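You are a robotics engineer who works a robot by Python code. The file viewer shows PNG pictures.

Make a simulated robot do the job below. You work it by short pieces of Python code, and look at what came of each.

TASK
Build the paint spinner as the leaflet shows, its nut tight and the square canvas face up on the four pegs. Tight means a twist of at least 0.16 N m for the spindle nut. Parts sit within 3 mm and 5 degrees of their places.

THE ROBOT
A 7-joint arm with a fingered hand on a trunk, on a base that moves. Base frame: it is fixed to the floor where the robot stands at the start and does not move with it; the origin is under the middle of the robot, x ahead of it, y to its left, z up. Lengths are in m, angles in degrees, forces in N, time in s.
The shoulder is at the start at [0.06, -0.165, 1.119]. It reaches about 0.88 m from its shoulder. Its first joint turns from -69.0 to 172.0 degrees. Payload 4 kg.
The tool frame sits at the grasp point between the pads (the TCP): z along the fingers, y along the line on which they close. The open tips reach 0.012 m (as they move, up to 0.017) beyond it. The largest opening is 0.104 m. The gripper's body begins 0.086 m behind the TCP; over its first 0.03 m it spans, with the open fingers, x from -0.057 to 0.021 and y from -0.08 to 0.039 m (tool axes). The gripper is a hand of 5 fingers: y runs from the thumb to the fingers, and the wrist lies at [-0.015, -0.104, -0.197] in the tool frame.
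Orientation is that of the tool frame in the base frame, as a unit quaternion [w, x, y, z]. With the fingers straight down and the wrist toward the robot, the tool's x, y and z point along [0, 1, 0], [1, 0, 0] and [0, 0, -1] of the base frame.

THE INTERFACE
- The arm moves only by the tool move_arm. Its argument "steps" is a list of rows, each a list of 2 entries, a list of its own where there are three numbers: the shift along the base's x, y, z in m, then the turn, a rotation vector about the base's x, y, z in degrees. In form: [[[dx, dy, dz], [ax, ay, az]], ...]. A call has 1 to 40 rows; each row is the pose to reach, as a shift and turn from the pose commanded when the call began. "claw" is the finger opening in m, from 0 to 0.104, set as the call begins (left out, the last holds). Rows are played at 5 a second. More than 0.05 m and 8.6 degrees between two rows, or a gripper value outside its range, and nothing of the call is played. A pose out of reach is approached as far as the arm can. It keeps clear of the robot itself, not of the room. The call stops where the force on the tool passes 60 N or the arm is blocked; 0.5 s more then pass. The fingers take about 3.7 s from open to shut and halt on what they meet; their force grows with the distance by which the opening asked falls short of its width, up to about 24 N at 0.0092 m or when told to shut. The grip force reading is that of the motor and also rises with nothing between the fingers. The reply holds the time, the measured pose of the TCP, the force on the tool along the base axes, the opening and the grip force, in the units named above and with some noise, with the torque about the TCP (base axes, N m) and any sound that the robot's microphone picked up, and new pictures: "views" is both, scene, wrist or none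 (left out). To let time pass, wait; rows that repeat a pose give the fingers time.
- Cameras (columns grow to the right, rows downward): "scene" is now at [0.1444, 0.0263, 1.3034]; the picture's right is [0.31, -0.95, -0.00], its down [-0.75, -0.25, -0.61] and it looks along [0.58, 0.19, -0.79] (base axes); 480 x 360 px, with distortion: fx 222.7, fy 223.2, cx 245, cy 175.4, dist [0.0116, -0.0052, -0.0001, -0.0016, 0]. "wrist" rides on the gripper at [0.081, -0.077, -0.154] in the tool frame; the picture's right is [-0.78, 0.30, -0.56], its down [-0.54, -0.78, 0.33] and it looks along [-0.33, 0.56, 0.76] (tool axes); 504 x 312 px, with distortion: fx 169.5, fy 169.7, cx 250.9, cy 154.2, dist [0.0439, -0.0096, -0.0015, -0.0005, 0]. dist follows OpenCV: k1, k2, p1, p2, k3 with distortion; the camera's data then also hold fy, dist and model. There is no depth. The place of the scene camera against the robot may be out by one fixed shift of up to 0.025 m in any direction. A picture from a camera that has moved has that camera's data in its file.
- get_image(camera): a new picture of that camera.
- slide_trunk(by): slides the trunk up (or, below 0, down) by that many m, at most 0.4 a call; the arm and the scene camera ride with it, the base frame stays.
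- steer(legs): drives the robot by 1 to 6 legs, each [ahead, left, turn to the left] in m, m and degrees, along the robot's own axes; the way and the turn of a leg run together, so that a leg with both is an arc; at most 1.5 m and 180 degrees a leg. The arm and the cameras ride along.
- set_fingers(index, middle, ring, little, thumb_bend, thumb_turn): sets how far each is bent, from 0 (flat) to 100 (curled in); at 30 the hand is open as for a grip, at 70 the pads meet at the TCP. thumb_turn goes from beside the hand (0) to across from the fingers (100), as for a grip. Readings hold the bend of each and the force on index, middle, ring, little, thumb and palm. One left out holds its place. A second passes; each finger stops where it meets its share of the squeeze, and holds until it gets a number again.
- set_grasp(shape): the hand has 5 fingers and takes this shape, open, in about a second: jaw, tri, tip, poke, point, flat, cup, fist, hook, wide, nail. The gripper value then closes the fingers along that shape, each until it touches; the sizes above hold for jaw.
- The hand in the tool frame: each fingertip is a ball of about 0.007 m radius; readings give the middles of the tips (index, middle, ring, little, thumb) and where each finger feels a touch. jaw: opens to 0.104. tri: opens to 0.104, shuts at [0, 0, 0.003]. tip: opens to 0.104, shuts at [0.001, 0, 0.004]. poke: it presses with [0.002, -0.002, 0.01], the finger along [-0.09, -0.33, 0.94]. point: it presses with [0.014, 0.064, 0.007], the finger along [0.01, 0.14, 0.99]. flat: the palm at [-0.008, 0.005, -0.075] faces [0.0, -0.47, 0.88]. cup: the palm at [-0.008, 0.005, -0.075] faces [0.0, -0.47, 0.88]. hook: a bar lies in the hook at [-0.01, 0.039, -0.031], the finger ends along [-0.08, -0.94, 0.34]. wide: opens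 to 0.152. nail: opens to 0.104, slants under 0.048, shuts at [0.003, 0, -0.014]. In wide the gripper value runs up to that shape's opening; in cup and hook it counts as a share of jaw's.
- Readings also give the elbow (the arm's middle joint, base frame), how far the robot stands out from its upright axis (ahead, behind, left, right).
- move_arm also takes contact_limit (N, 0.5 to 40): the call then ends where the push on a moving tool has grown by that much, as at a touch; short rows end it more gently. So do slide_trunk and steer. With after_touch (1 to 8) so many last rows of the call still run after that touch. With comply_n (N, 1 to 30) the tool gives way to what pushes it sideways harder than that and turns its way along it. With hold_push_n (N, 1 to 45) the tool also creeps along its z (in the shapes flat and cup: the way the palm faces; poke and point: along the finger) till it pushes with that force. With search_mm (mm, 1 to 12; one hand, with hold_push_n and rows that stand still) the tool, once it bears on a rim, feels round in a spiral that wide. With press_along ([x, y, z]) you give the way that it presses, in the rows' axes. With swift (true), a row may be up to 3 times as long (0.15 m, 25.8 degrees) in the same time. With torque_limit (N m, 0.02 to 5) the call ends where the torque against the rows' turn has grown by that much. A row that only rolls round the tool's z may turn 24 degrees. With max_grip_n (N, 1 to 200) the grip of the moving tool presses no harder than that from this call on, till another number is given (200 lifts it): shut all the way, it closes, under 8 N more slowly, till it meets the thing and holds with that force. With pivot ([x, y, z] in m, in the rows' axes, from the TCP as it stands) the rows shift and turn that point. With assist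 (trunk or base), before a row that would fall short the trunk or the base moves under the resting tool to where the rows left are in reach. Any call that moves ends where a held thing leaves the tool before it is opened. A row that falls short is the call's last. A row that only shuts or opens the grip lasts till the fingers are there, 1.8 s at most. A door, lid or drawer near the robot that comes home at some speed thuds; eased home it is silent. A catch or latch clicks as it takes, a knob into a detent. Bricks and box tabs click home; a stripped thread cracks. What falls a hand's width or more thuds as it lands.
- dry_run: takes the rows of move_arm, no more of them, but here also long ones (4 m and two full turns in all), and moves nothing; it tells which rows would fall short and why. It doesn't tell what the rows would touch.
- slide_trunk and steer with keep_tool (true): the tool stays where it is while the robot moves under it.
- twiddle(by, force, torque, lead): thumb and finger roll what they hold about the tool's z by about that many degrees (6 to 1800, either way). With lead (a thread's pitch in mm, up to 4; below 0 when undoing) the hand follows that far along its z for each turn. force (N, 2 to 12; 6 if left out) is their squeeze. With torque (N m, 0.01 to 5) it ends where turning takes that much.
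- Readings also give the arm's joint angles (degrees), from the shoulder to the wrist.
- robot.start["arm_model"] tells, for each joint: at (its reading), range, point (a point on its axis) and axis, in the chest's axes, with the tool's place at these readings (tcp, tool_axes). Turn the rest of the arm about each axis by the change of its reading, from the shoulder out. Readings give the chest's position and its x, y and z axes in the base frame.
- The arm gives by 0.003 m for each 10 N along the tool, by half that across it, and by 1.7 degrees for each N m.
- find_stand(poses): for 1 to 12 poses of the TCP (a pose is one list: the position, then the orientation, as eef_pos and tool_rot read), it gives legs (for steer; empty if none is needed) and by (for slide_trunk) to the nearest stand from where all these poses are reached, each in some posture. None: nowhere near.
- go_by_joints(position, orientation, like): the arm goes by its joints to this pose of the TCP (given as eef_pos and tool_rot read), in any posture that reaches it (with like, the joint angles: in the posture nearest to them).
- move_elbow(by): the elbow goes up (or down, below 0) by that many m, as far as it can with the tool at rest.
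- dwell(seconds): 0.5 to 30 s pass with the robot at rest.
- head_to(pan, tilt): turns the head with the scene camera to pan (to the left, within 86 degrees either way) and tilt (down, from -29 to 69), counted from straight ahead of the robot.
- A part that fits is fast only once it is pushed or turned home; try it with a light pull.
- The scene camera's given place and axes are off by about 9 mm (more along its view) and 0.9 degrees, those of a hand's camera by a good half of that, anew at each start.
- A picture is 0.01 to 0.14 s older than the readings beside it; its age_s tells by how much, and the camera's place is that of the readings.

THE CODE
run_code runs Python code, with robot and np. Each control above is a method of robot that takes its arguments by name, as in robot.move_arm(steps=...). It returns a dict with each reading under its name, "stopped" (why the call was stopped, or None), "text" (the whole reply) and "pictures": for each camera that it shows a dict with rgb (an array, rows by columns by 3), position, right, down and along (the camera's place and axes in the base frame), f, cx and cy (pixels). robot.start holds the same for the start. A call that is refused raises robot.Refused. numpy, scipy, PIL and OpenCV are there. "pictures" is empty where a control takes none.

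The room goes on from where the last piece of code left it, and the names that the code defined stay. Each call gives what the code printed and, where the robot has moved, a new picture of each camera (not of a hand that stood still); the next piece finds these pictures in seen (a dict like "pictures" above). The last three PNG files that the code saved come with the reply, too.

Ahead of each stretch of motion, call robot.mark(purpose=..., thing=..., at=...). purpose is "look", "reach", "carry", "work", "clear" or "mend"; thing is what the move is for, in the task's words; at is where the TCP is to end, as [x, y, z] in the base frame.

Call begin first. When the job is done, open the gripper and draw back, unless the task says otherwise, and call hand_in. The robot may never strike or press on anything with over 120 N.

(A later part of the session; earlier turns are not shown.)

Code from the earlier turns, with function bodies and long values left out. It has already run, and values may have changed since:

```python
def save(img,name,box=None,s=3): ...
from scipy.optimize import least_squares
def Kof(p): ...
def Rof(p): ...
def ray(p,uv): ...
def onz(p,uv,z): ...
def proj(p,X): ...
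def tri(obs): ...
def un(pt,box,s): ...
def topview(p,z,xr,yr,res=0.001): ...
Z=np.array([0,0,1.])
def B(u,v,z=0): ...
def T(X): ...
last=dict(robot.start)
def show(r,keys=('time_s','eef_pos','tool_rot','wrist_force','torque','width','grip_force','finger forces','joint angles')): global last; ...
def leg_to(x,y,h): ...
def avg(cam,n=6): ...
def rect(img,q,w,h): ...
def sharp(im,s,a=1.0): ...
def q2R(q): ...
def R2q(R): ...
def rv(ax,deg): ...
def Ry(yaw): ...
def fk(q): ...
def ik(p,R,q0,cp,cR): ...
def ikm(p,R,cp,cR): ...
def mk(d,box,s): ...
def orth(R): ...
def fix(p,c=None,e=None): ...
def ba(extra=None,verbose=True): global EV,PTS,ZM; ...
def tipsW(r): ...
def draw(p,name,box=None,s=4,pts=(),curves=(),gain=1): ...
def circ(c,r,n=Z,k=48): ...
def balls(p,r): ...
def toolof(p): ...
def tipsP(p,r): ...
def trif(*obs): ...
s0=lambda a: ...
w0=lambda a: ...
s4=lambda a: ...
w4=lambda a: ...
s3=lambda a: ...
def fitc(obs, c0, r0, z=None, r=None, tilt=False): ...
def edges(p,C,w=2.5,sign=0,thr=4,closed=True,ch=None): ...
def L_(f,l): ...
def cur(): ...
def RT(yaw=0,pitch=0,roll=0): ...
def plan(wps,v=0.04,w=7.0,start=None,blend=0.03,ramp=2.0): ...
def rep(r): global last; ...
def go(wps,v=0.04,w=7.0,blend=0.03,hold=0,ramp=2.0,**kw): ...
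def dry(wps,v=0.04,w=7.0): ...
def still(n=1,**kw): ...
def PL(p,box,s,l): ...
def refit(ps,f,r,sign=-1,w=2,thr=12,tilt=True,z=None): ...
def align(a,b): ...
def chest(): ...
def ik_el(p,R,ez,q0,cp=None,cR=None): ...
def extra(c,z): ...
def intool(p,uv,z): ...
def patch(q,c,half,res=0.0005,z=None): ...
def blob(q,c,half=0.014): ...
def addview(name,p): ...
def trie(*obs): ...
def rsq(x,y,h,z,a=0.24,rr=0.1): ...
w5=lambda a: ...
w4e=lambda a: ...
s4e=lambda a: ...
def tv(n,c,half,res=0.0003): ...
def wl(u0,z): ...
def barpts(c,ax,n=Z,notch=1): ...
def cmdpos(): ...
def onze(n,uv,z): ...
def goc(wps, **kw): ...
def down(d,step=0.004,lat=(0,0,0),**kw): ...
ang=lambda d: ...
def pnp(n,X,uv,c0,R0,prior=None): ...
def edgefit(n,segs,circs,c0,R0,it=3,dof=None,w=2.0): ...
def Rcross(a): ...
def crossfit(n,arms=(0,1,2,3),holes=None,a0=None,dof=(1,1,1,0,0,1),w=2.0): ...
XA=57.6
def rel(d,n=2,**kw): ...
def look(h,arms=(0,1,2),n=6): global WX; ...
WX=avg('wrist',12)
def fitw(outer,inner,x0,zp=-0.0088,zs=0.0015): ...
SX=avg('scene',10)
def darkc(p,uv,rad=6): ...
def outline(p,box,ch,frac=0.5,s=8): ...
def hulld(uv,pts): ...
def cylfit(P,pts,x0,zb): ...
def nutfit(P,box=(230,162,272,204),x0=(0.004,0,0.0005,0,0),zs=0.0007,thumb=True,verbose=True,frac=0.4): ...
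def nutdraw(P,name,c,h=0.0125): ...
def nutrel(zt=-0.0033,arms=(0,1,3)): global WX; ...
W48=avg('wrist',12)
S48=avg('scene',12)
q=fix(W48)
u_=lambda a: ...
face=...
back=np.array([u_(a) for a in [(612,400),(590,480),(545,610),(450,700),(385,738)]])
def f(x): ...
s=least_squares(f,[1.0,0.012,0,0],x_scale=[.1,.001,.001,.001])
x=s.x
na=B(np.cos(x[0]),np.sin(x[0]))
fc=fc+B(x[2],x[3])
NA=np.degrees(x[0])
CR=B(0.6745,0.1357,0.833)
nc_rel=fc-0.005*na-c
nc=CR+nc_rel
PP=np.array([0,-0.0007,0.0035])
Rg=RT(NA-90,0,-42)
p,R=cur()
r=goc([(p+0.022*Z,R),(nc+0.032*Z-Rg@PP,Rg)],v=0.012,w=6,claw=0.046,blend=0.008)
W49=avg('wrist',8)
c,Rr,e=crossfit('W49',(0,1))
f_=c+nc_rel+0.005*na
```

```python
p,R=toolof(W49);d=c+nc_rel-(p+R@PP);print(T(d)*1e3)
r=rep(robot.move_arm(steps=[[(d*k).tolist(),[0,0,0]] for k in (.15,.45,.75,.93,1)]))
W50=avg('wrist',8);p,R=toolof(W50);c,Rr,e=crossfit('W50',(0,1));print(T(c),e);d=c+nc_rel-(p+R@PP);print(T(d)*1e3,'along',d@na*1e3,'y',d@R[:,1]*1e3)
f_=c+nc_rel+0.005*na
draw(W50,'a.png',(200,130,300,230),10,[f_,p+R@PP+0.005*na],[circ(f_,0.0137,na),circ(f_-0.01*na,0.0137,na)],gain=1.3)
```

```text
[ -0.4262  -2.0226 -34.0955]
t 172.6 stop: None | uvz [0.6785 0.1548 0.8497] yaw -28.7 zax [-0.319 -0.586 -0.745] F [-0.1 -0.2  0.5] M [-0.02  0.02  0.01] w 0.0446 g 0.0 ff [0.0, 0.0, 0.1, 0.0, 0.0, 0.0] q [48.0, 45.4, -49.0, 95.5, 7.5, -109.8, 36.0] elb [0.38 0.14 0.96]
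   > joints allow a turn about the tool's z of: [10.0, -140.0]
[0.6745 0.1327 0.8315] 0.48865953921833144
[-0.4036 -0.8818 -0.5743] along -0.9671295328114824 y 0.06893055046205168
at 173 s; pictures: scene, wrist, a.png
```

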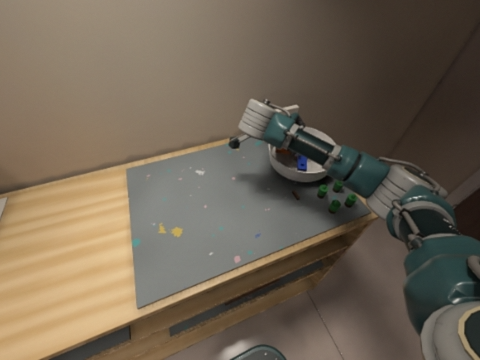

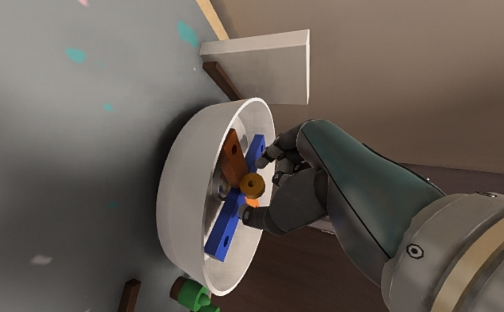

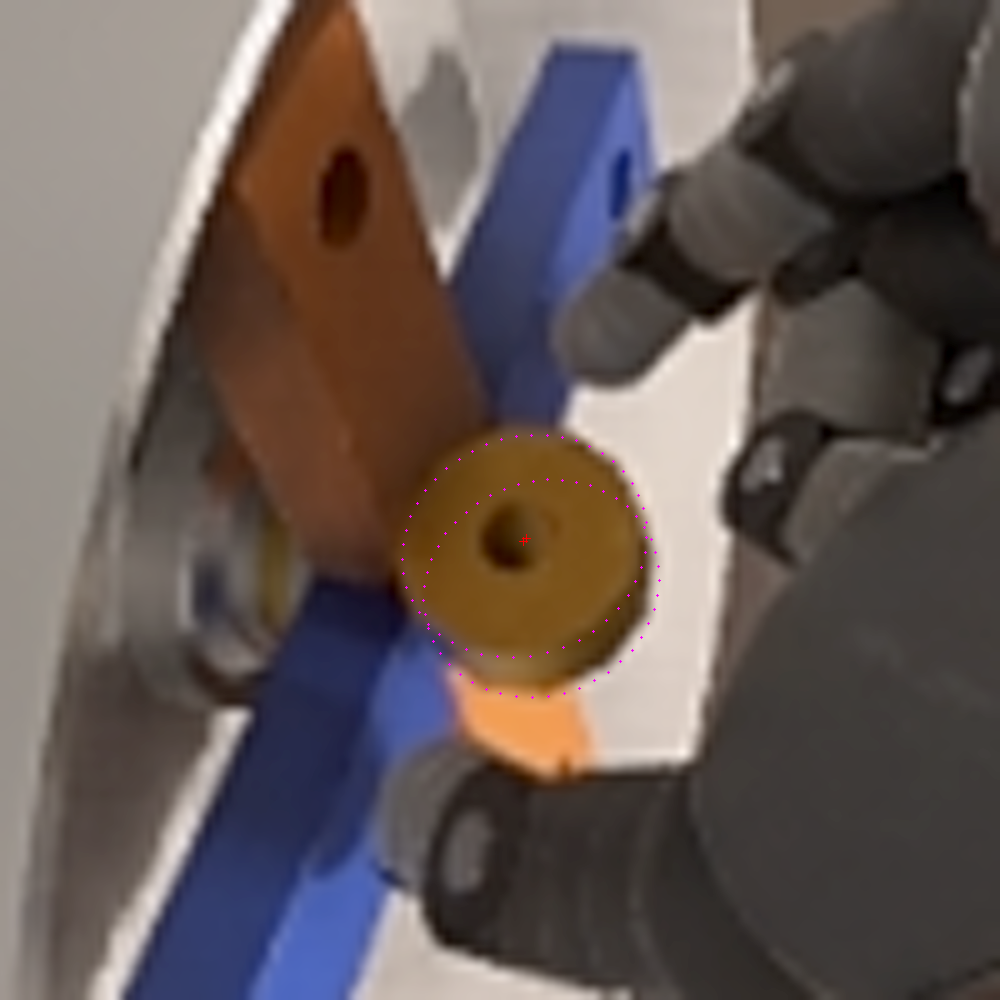

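```python
r=rep(robot.move_arm(steps=[[(-0.0007*na-0.0006*Z).tolist(),[0,0,0]]]*4,claw=0.0,max_grip_n=9));print(r['fingertips'])
W51=avg('wrist',5);p,R=toolof(W51)
draw(W51,'a.png',(200,130,300,230),10,[p+R@PP+0.005*na],gain=1.3)
```

```text
t 174.9 stop: None | uvz [0.6784 0.1548 0.85  ] yaw -28.6 zax [-0.318 -0.586 -0.745] F [-0.3  0.   0.1] M [ 0.02 -0.   -0.02] w 0.0224 g 9.0 ff [8.1, 0.1, 0.0, 0.1, 8.1, 0.0] q [47.8, 45.5, -48.9, 95.7, 7.5, -109.7, 36.1] elb [0.38 0.14 0.96]
   > mean force: [0.16, 0.22, 0.14]
   > touch: [[0.0004, 0.0132, 0.0044], -, -, -, [-0.0004, -0.0117, 0.0029]]
   > joints allow a turn about the tool's z of: [10.0, -140.0]
[[0.0007, 0.0182, 0.0039], [-0.0096, -0.0039, -0.0571], [-0.025, -0.0061, -0.0636], [-0.0369, -0.0061, -0.0702], [-0.0004, -0.0168, 0.0026]]
at 175 s; pictures: scene, wrist, a.png
```

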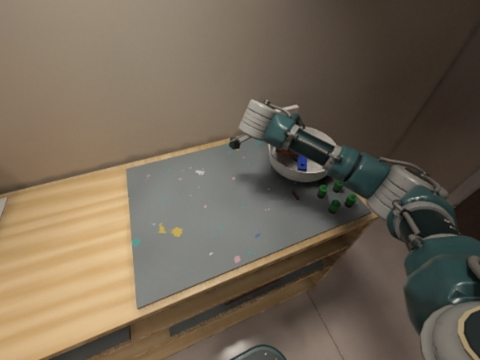

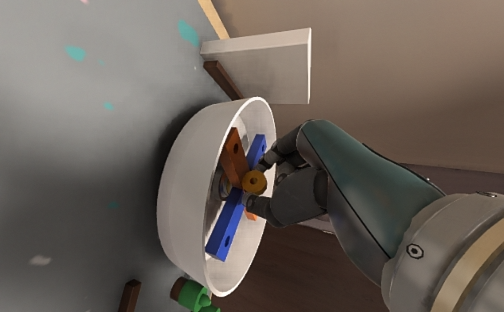

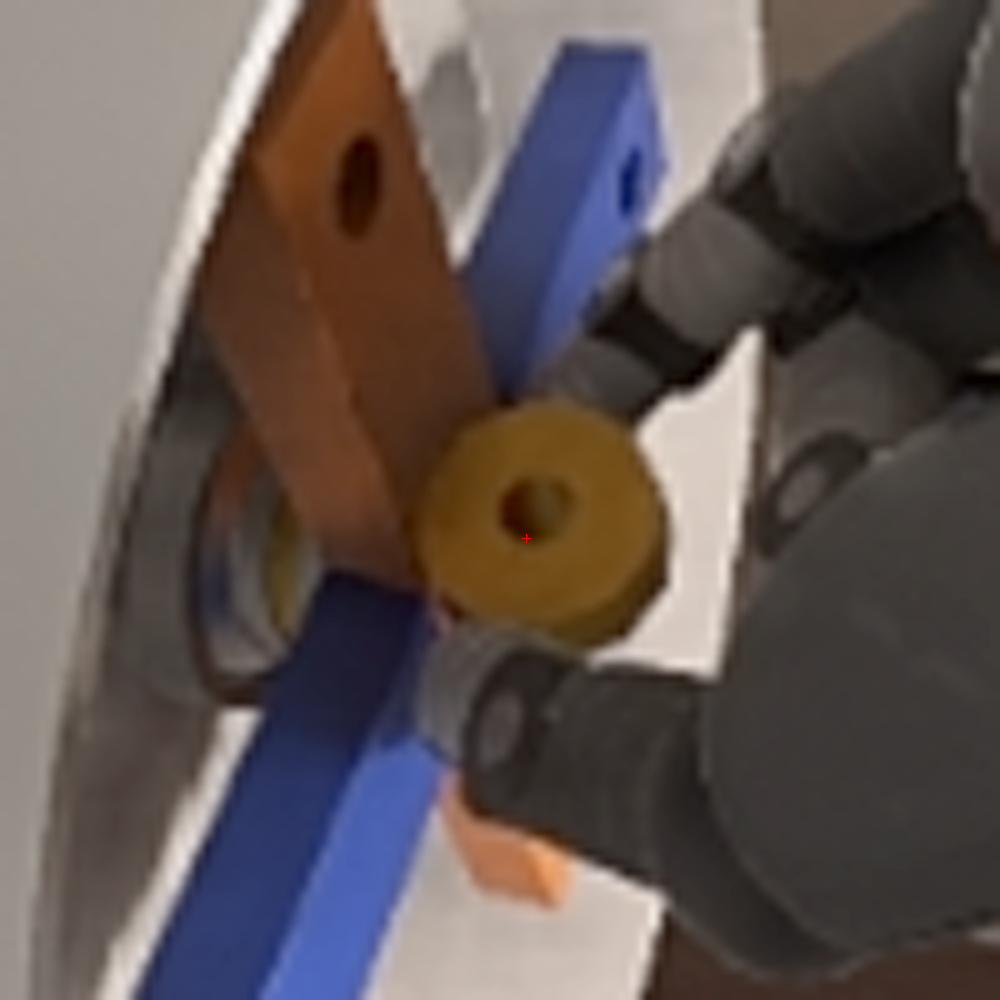

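```python
q=fix(W51);u_=lambda a:un(a,(200,130),10)
face=np.array([u_(a) for a in [(415,520),(440,455),(490,415),(545,398),(600,410),(645,460),(652,520),(620,580),(560,618),(440,595)]]);back=np.array([u_(a) for a in [(668,530),(655,590),(630,630),(590,650)]])
def f(x):
    a=R@(rv([0,1,0],x[3])@rv([0,0,1],x[4])@[1,0,0]);cc=p+R@x[:3]
    return np.r_[hulld(proj(q,circ(cc,0.0135,a)),face),hulld(proj(q,circ(cc-a*0.010,0.0135,a)),back),(proj(q,cc)[0]-u_((536,508)))*2,((R.T@(cc-0.005*a-p))[1]-0.0008)/0.001]
s=least_squares(f,[0.003,0,0,42,0],x_scale=[.001]*3+[5,5]);print(s.x,s.fun.round(1))
nt=R.T@na;print(nt);hc=s.x[:3]-0.005*nt;print('head centre',hc)
Rg=RT(8,0,48);print(T(Rg@nt))
pg=CR+(0.0143+0.010+0.022)*Z-Rg@hc
wp=[(p+0.028*Z+0.003*na,RT(-28,0,-38)),(pg+0.006*Z,RT(0,0,30)),(pg,Rg)];dry(wp+[(pg-0.022*Z,Rg),(pg-0.022*Z,RT(-70,0,48))])
r=goc(wp,v=0.012,w=6.5,blend=0.008)
W52=avg('wrist',8);S52=avg('scene',8);p,R=toolof(W52)
f_=p+R@(hc+0.005*nt)
draw(W52,'a.png',(215,140,295,225),12,[f_],[circ(f_,0.0135,R@nt),circ(f_-0.01*R@nt,0.0135,R@nt)],gain=1.2)
draw(S52,'b.png',(280,120,325,165),22,[f_],gain=1.2)
```

```text
[ 0.0061  0.001  -0.0035 41.2014 -1.5724] [-0.2 -0.2 -0.1  0.2  0.1 -0.3 -0.3 -0.2 -0.   0.2 -0.2 -0.5  0.  -0.4
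 -0.6 -0.2  0.3]
[ 0.7457  0.0028 -0.6663]
head centre [ 0.0023  0.001  -0.0002]
[0.0023 0.0042 1.    ]
28 every row is in reach
fingertips at the last pose, as now bent (base frame): [[0.69, -0.073, 0.853], [0.637, -0.054, 0.886], [0.621, -0.053, 0.879], [0.608, -0.054, 0.874], [0.686, -0.037, 0.852]]
t 179.2 stop: None | uvz [0.6739 0.1352 0.8781] yaw 8.0 zax [-0.103  0.732 -0.674] F [-0.7  0.6 -1.1] M [ 0.   -0.01  0.03] w 0.0224 g 9.2 ff [8.1, 0.1, 0.1, 0.0, 8.1, 0.1] q [28.5, 54.5, -1.8, 64.3, 102.3, -81.4, -10.2] elb [0.3  0.09 0.96]
   > touch: [[0.0002, 0.0137, 0.0044], -, -, -, [0.0004, -0.0115, 0.0035]]
   > joints allow a turn about the tool's z of: [130.0, -40.0]
at 179 s; pictures: scene, wrist, a.png, b.png
```

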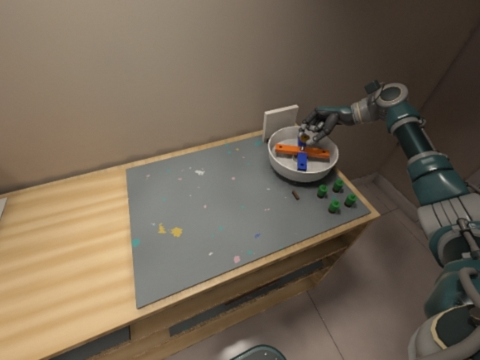

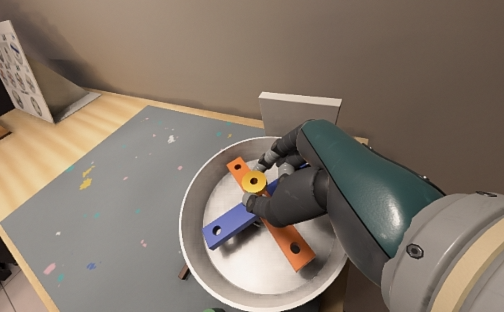

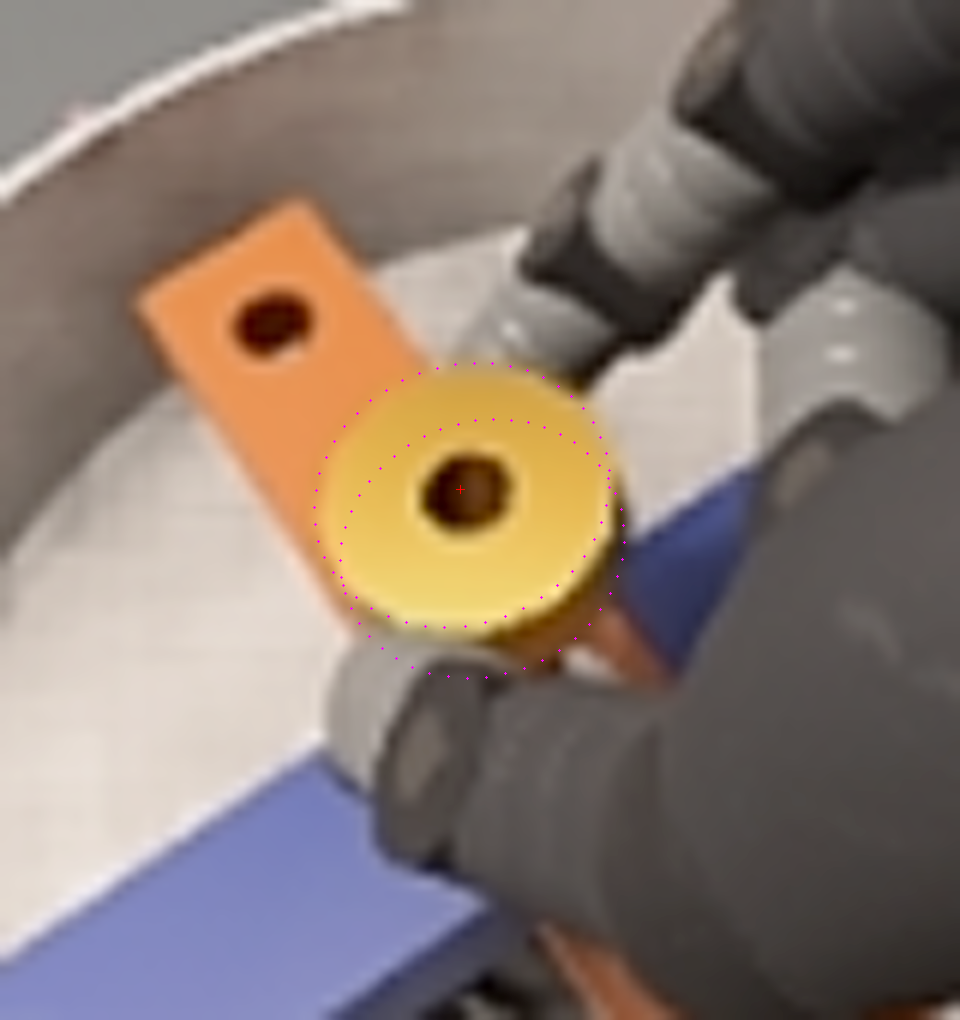

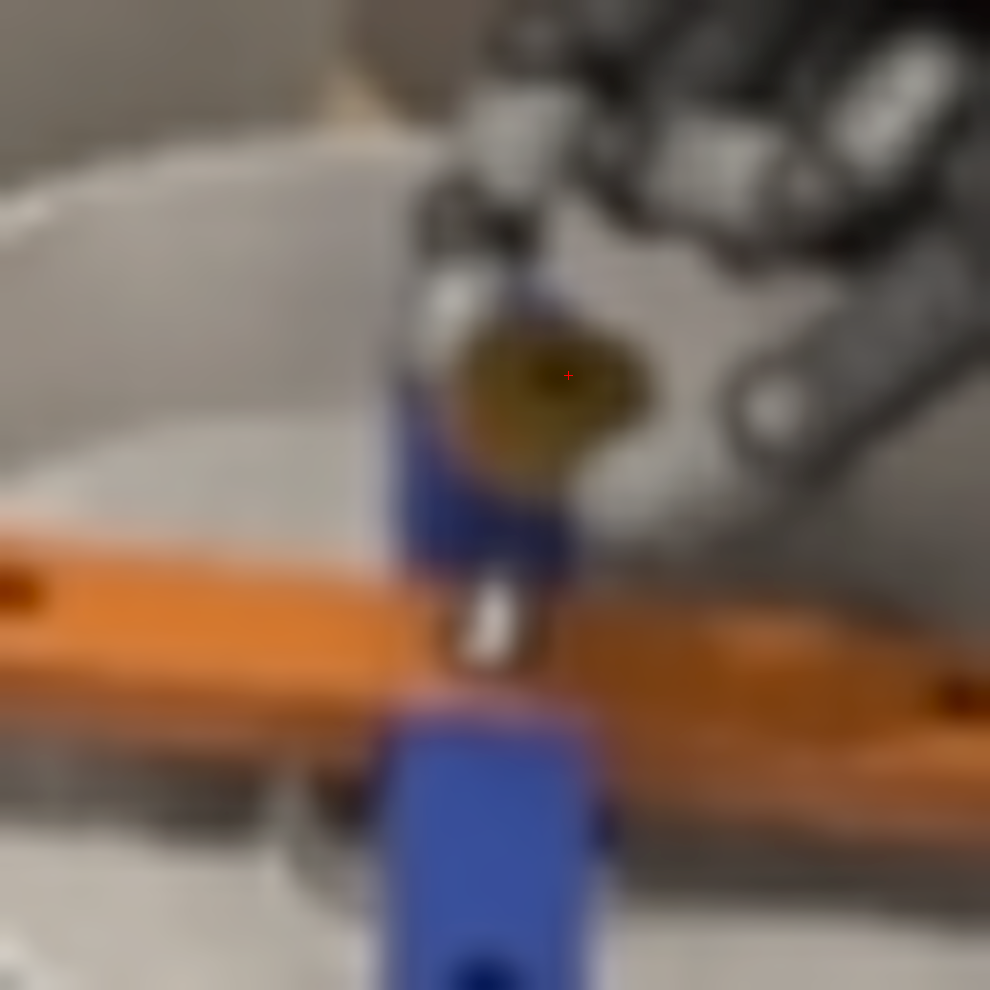

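```python
def both(n=10,arms=(0,1,2),us=None,uw=(253.3,180.6)):
    global WX,SX,XA
    WX=avg('wrist',n);SX=avg('scene',n+6);p,R=toolof(WX)
    c,Rr,e=crossfit('WX',arms,w=3);c,Rr,e=crossfit('WX',arms,a0=ang(T(Rr[:,0])));XA=ang(T(Rr[:,0]))
    c2,R2_,e2=crossfit('SX',(0,1,2),dof=(1,1,0,0,0,0),w=1.5);print('cross',T(c),XA,e,T(c2),e2)
    uv=darkc(WX,np.array(uw),6);qw=fix(WX);qs=fix(SX)
    o=R.T@(qw['position']-p);dd=R.T@ray(qw,uv);h=o+dd*(0.0011-o[1])/dd[1];X=p+R@h-c;print('px',uv,'by touch: tool',h*1e3,'rel',T(X)*1e3)
    pred=proj(qs,c2+X)[0];u2=darkc(SX,pred,2.0);print('scene px',pred,u2)
    qw['position']=qw['position']-c;qs['position']=qs['position']-c2
    Y,ee=tri([(qw,uv),(qs,u2)]);print('triangulated rel',T(Y)*1e3,ee)
    draw(SX,'b.png',(286,126,320,160),30,[c2+X,c2,c2+0.0143*Z],[circ(c2+X,0.0135,k=24),circ(c2+X-0.01*Z,0.0135,k=24),circ(c2+0.0016*Z,0.008,k=16)]+barpts(c2,Rr[:,1],notch=-1)[:8],gain=1.2)
    return p,R,c,X,Y
p,R,c,X,Y=both()
f_=p+R@intool(WX,darkc(WX,np.array([253.3,180.6]),6),-0.0033)
e=edges(WX,circ(f_,0.0135,k=60),2,-1,12,ch=(0,1,-0.7));print(len(e),fitc([(WX,e)],T(f_),0.0135,z=f_[2],tilt=True))
```

```text
cross [0.6751 0.1361 0.8336] 57.287307706295245 0.4506232347200482 [0.6773 0.1339 0.833 ] 0.38311287862719745
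px [253.3118 180.6014] by touch: tool [ 5.2395  1.1    -3.2342] rel [-0.9412  0.0955 50.1925]
scene px [305.5194 136.2788] [305.1394 136.3851]
triangulated rel [-0.3043  0.5976 49.2673] [array([-0. , -0.2]), array([0. , 0.1])]
57 (array([0.674 , 0.136 , 0.8839]), np.float64(0.013433765914701043), array([-0.0122, -0.0315,  0.9994]), np.float64(0.23071411164087743))
at 179 s; pictures: b.png
```

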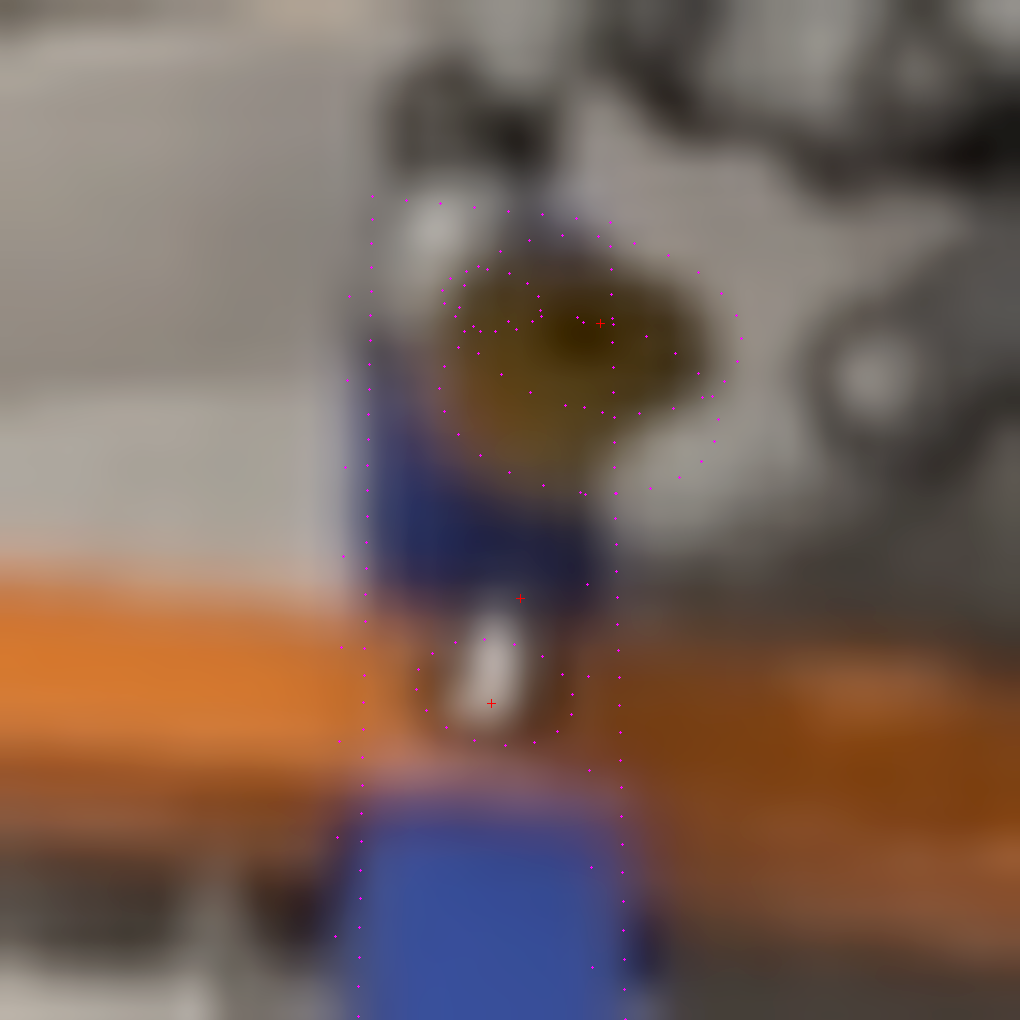

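```python
robot.mark(purpose='carry',thing='spindle nut',at=(p-0.02*Z).tolist())
r=rel((0.0,-1.3,-14),4)
def nut2(h=0.0293):
    global WX,XA
    WX=avg('wrist',8);p,R=toolof(WX);c,Rr,e=crossfit('WX',(0,1,2));XA=ang(T(Rr[:,0]));uv=darkc(WX,np.array([253.3,180.6]),6);qw=fix(WX)
    o=R.T@(qw['position']-p);dd=R.T@ray(qw,uv);hh=o+dd*(0.0023-o[1])/dd[1]
    print('px',uv,'cross',T(c),round(XA,1),round(e,2),'| rel (in-hand depth)',T(p+R@hh-c)*1e3,'| rel (if on the tip)',T(onz(qw,uv,c[2]+h)-c)*1e3)
    X=p+R@hh;draw(WX,'a.png',(230,160,280,205),20,[c+h*Z,X],[circ(X,0.0137,k=30),circ(X-0.01*Z,0.0137,k=30)],gain=1.2);return p,R,c,T(p+R@hh-c)*1e3
p,R,c,d=nut2()
```

```text
t 180.3 stop: None | uvz [0.6738 0.1338 0.8636] yaw 7.8 zax [-0.102  0.733 -0.672] F [ 0.5 -0.4  0. ] M [-0.02  0.04 -0.01] w 0.0224 g 9.5 ff [8.1, 0.1, 0.1, 0.1, 8.2, 0.0] q [28.0, 53.6, -1.9, 62.9, 102.0, -80.9, -12.0] elb [0.3  0.1  0.95]
   > touch: [[-0.0003, 0.0143, 0.0042], -, -, -, [-0.0001, -0.012, 0.0035]]
   > joints allow a turn about the tool's z of: [130.0, -40.0]
px [253.3444 180.6053] cross [0.6747 0.1352 0.834 ] 57.2 0.53 | rel (in-hand depth) [ 0.5581  0.2509 33.4426] | rel (if on the tip) [ 2.4251  1.987  29.3   ]
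at 180 s; pictures: scene, wrist, a.png
```

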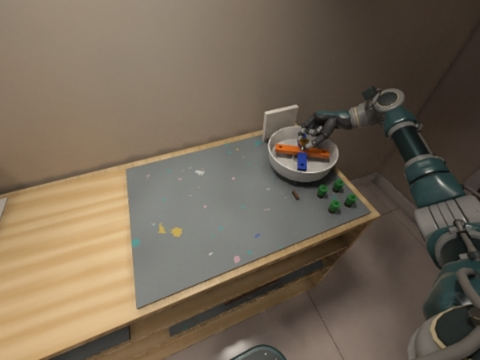

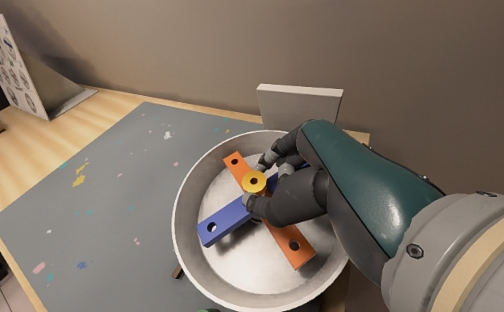

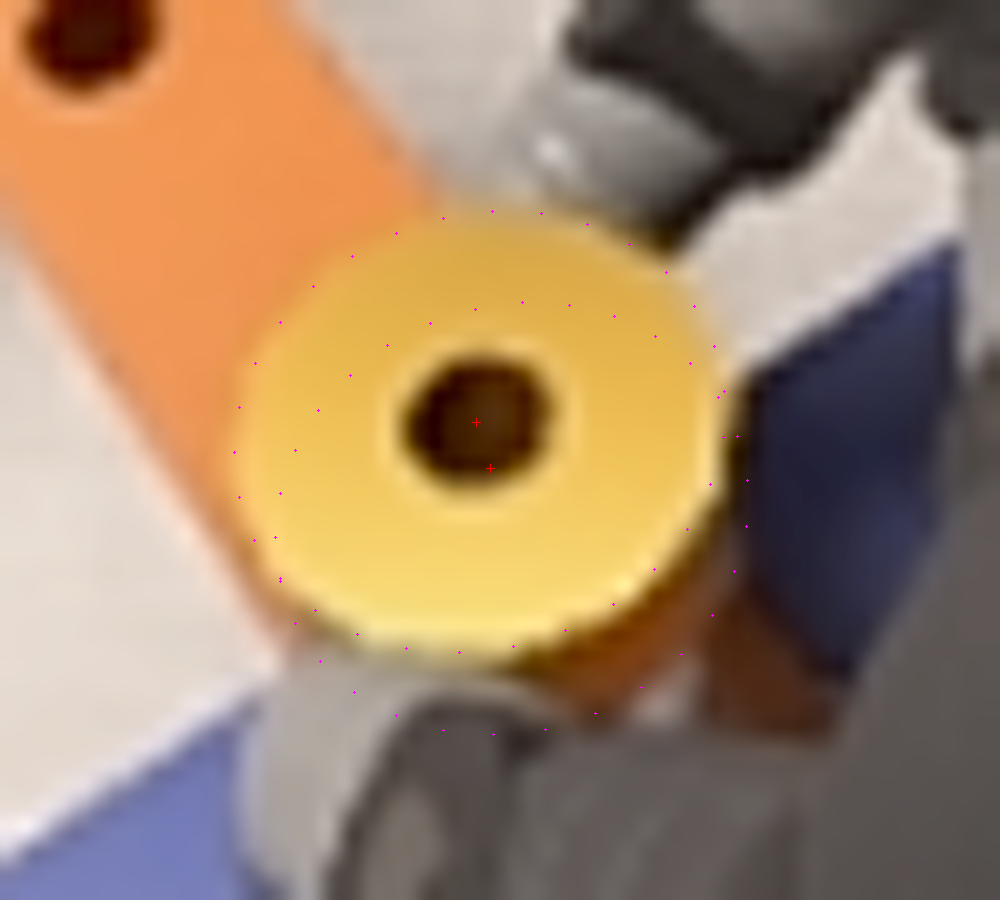

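```python
r=down(0.012,step=0.001,lat=B(-0.0004,-0.0005),contact_limit=2.5)
p,R,c,d=nut2()
```

```text
t 182.6 stop: stopped in row 9: the force on the tool changed by as much as was asked; the commanded pose now lies on the row's line, as far along as the tool got | uvz [0.6734 0.1333 0.8583] yaw 7.8 zax [-0.102  0.733 -0.672] F [-0.  -0.6  0.8] M [-0.    0.01  0.02] w 0.0221 g 9.2 ff [8.0, 0.0, 0.0, 0.1, 8.1, 0.0] q [27.9, 53.4, -1.9, 62.1, 101.9, -81.0, -12.9] elb [0.3  0.1  0.95]
   > touch: [[0.0009, 0.0135, 0.0039], -, -, -, [0.0013, -0.0123, 0.0038]]
   > joints allow a turn about the tool's z of: [130.0, -40.0]
   > stopped in row 9: the force on the tool changed by as much as was asked; the commanded pose now lies on the row's line, as far along as the tool got
px [253.166  180.1749] cross [0.6758 0.135  0.8336] 57.3 0.45 | rel (in-hand depth) [ 0.0823 -1.4771 29.1198] | rel (if on the tip) [ 0.0006 -1.5532 29.3   ]
at 183 s; pictures: scene, wrist, a.png
```

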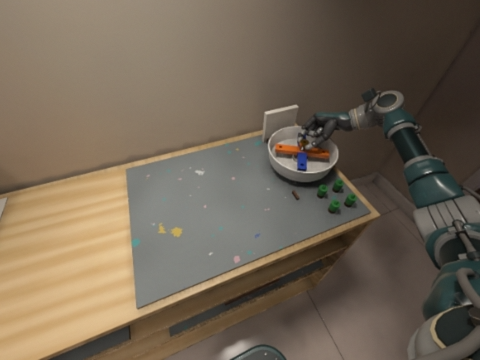

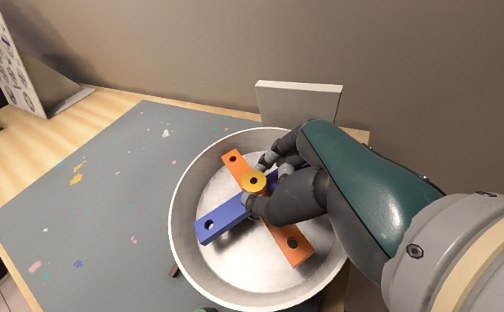

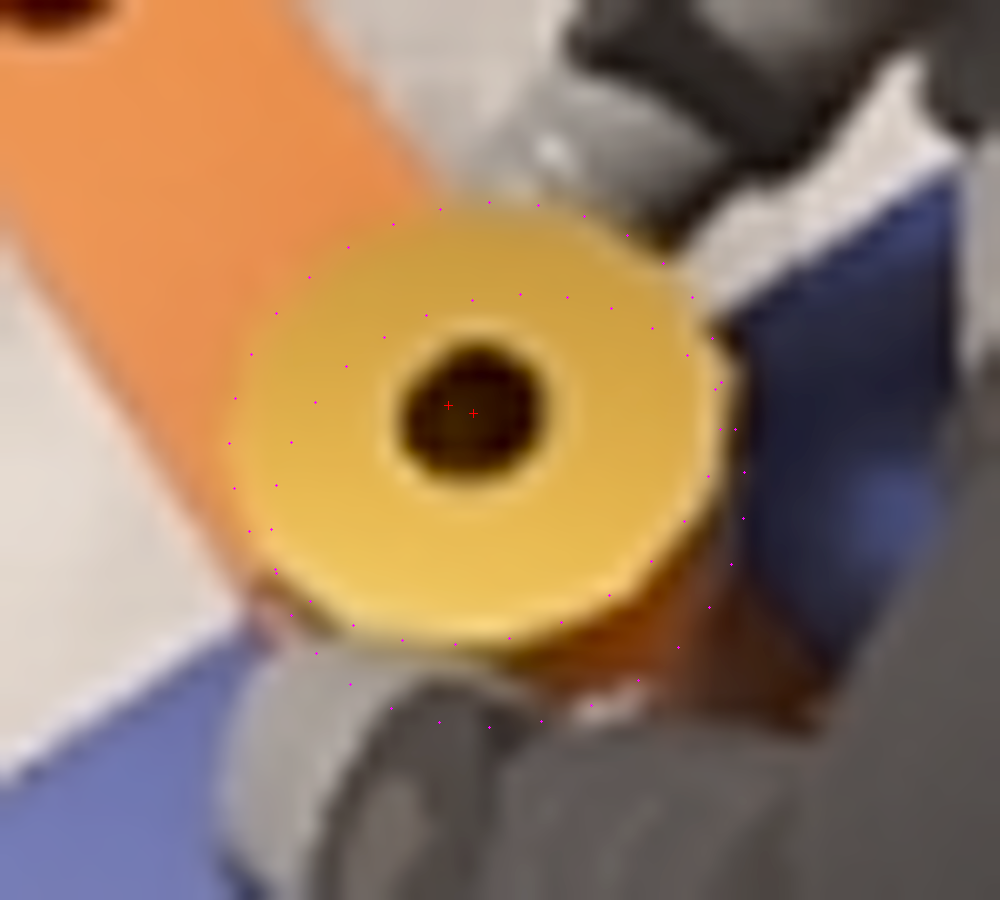

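```python
robot.mark(purpose='work',thing='spindle nut',at=(p-0.002*Z).tolist())
lat=B(0.0001,0.0012)
r=rep(robot.move_arm(steps=[[(lat*k).tolist(),[0,0,0]] for k in (.25,.5,.75,1,1,1,1)],hold_push_n=2.5,press_along=[0,0,-1]))
p,R,c,d=nut2()
```

```text
t 184.3 stop: None | uvz [0.674  0.1346 0.8518] yaw 8.1 zax [-0.103  0.731 -0.675] F [-1.1  0.8  0.1] M [0.02 0.01 0.01] w 0.0217 g 8.5 ff [7.5, 0.1, 0.0, 0.0, 7.9, 0.0] q [27.3, 53.0, -1.8, 62.1, 101.8, -80.6, -13.3] elb [0.3  0.1  0.95]
   > mean force: [0.26, 0.15, -0.68]
   > touch: [[-0.0009, 0.0139, 0.0044], -, -, -, [-0.0002, -0.0115, 0.003]]
   > joints allow a turn about the tool's z of: [130.0, -40.0]
px [252.8707 180.3383] cross [0.6752 0.1357 0.8339] 57.2 0.48 | rel (in-hand depth) [-0.2857  0.6562 22.6807] | rel (if on the tip) [-3.2615 -2.143  29.3   ]
at 184 s; pictures: scene, wrist, a.png
```

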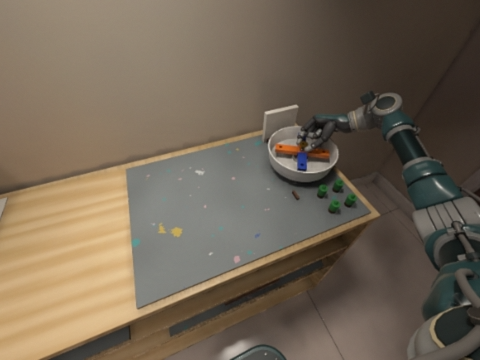

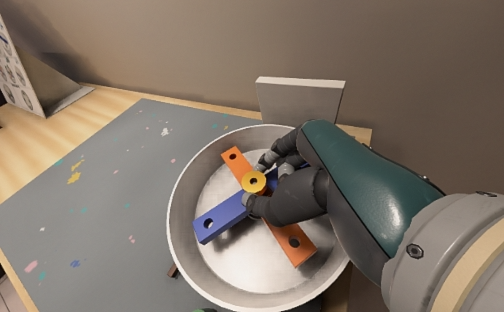

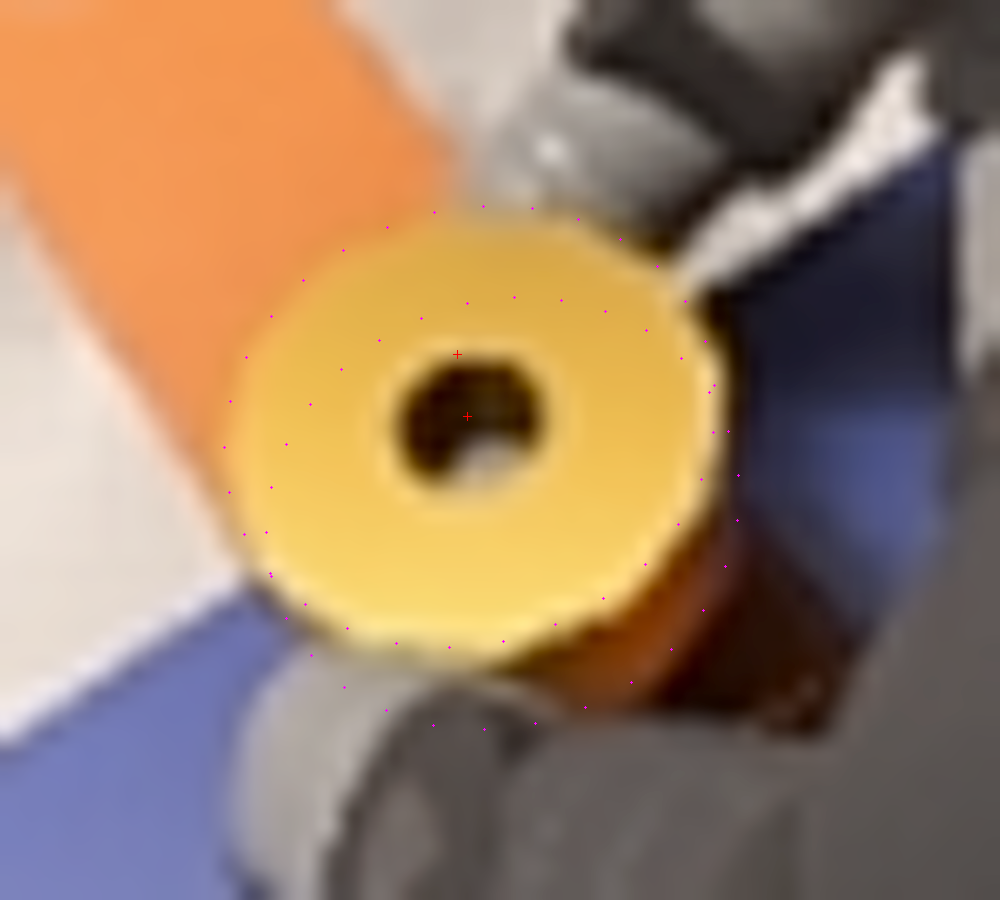

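```python
r=still(6,hold_push_n=2.5,press_along=[0,0,-1])
p,R,c,d=nut2()
```

```text
t 185.6 stop: None | uvz [0.6743 0.1344 0.851 ] yaw 7.9 zax [-0.099  0.731 -0.675] F [-0.6  2.1  1.5] M [0.03 0.01 0.03] w 0.0216 g 8.7 ff [8.2, 0.0, 0.0, 0.0, 8.3, 0.1] q [27.4, 52.9, -1.8, 61.7, 101.8, -80.6, -13.6] elb [0.3  0.1  0.94]
   > mean force: [-0.17, 1.23, 1.96]
   > touch: [[0.0015, 0.0138, 0.0036], -, -, -, [0.0011, -0.0124, 0.0033]]
   > joints allow a turn about the tool's z of: [130.0, -40.0]
px [252.5068 179.8046] cross [0.6756 0.1357 0.8336] 57.4 0.5 | rel (in-hand depth) [-0.1716  0.7073 22.4859] | rel (if on the tip) [-3.2767 -2.2133 29.3   ]
at 186 s; pictures: scene, wrist, a.png
```

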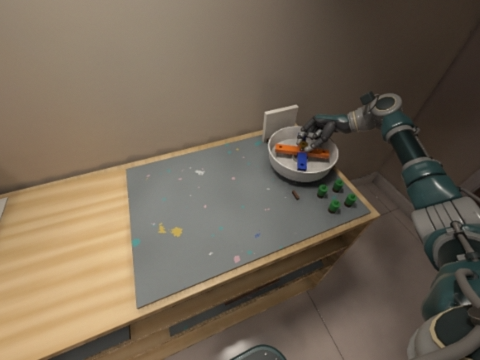

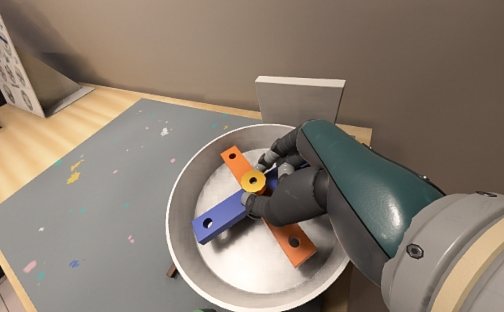

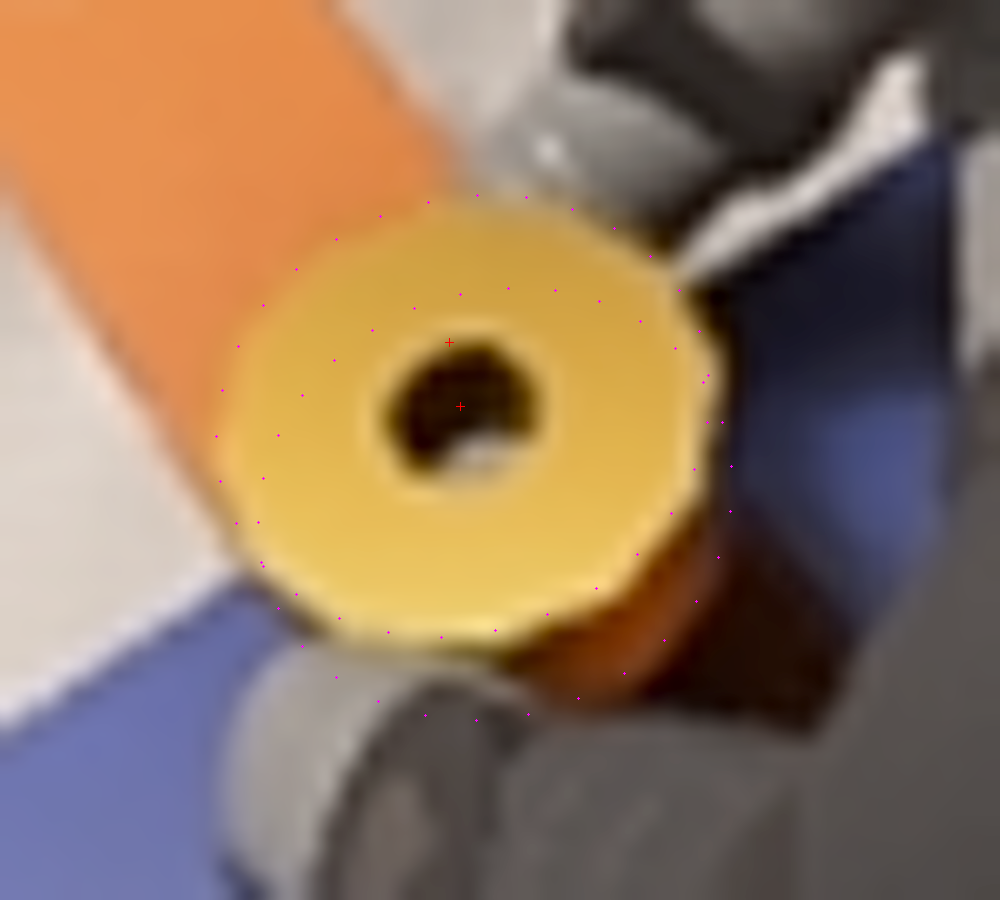

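```python
PP=np.array([0.0003,0.0007,0.0035]);Rg=Ry(38);pg=CR+0.0178*Z-Rg@PP
robot.mark(purpose='work',thing='spindle nut',at=pg.tolist())
r=still(1,claw=0.046)
r=goc([(pg+0.001*Z,Rg)],v=0.012,w=6.5)
def nut3(arms=(0,1,2),guess=None):
    global WX,XA
    WX=avg('wrist',8);p,R=toolof(WX);c,Rr,e=crossfit('WX',arms,w=3);XA=ang(T(Rr[:,0]));c,Rr,e=crossfit('WX',arms);XA=ang(T(Rr[:,0]));qw=fix(WX)
    uv=darkc(WX,proj(qw,p+R@(PP-[0,0,0.005]))[0] if guess is None else guess,6)
    hs_=np.arange(0.01,0.03,0.0001);i=np.linalg.norm(proj(qw,c+np.outer(hs_,Z))-uv,axis=1).argmin();h=hs_[i]
    print('cross',T(c),round(XA,1),round(e,2),'nut top',h,'pinch rel',T(p+R@PP-c)*1e3)
    X=c+h*Z;draw(WX,'a.png',(225,155,285,215),17,[X],[circ(X,0.0137,k=30),circ(X-0.01*Z,0.0137,k=30)],gain=1.3);return p,R,c,T(p+R@PP-c)*1e3
p,R,c,d=nut3()
```

```text
t 187.2 stop: None | uvz [0.6744 0.1341 0.8505] yaw 7.9 zax [-0.101  0.732 -0.674] F [-0.8 -0.1 -1.1] M [-0.04 -0.    0.04] w 0.0442 g 0.0 ff [0.0, 0.1, 0.1, 0.0, 0.0, 0.1] q [27.4, 52.9, -1.8, 61.8, 101.7, -80.6, -13.6] elb [0.3  0.1  0.94]
   > mean force: [0.1, 0.15, 0.64]
   > joints allow a turn about the tool's z of: [130.0, -40.0]
t 189.6 stop: None | uvz [0.6748 0.1362 0.8544] yaw 38.0 zax [-0.001  0.004 -1.   ] F [ 0.7 -1.1 -0.4] M [-0.01 -0.01  0.  ] w 0.0445 g 0.0 ff [0.0, 0.1, 0.1, 0.0, 0.0, 0.1] q [29.3, 58.8, -11.0, 83.5, 81.8, -76.7, -37.2] elb [0.29 0.08 0.97]
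   > joints allow a turn about the tool's z of: [120.0, -130.0]
cross [0.6769 0.1353 0.8331] 57.4 0.37 nut top 0.023499999999999917 pinch rel [-0.3185  0.9102 18.316 ]
at 190 s; pictures: scene, wrist, a.png
```

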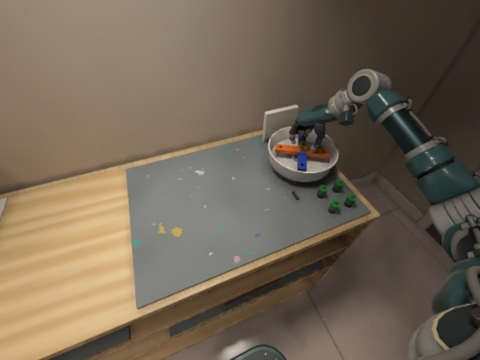

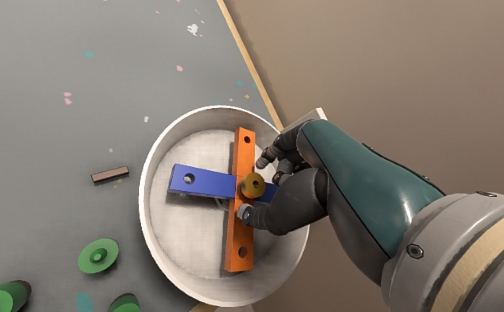

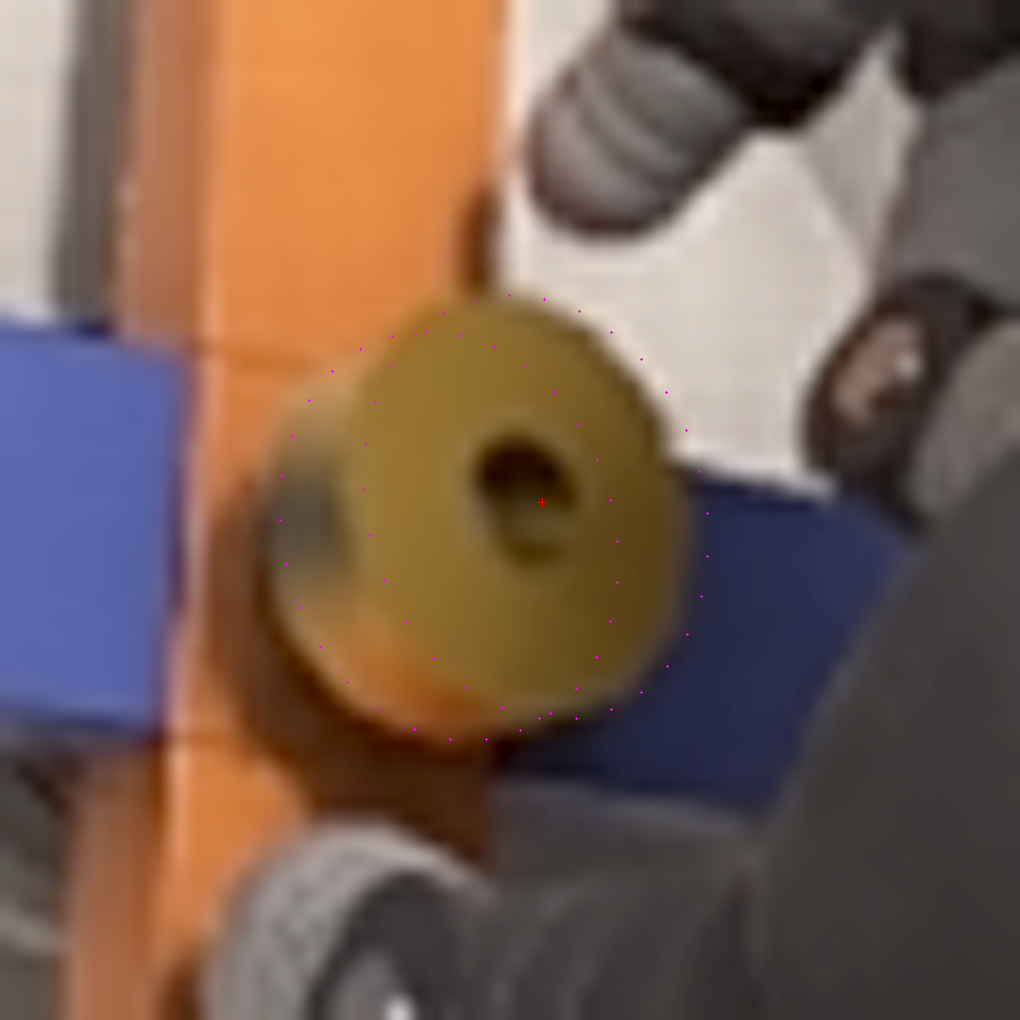

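```python
r=rel((0.4,-0.9,-1.5),1)
r=rep(robot.twiddle(by=360,lead=1.25,force=6,torque=0.1));print(r['fingertips'])
p,R,c,d=nut3()
```

```text
t 190.1 stop: None | uvz [0.6758 0.1348 0.8531] yaw 38.0 zax [-0.003  0.005 -1.   ] F [ 0.5  0.7 -0.2] M [ 0.02 -0.03 -0.04] w 0.0445 g 0.0 ff [0.0, 0.1, 0.0, 0.0, 0.1, 0.1] q [29.3, 58.8, -11.0, 83.2, 81.8, -76.7, -37.4] elb [0.29 0.08 0.97]
   > joints allow a turn about the tool's z of: [120.0, -130.0]
t 211.3 stop: None | uvz [0.6748 0.1346 0.8518] yaw 38.0 zax [-0.003  0.005 -1.   ] F [-0.7  0.3  0.2] M [-0.03 -0.01  0.02] w 0.0298 g 0.1 ff [0.0, 0.1, 0.0, 0.0, 0.1, 0.0] q [29.0, 58.7, -10.9, 83.3, 81.8, -76.5, -37.5] elb [0.29 0.08 0.97]
   > mean force: [0.71, -0.03, 0.16]
   > fingers rolled: 359.0
   > strokes: 9
[[0.0055, 0.0216, 0.0038], [-0.0094, -0.0025, -0.0502], [-0.0254, -0.0067, -0.059], [-0.0361, -0.007, -0.0649], [-0.0049, -0.0239, 0.0031]]
cross [0.6752 0.1352 0.8326] 57.3 0.41 nut top 0.021899999999999926 pinch rel [-0.4612  0.0605 15.4335]
at 211 s; pictures: scene, wrist, a.png
```

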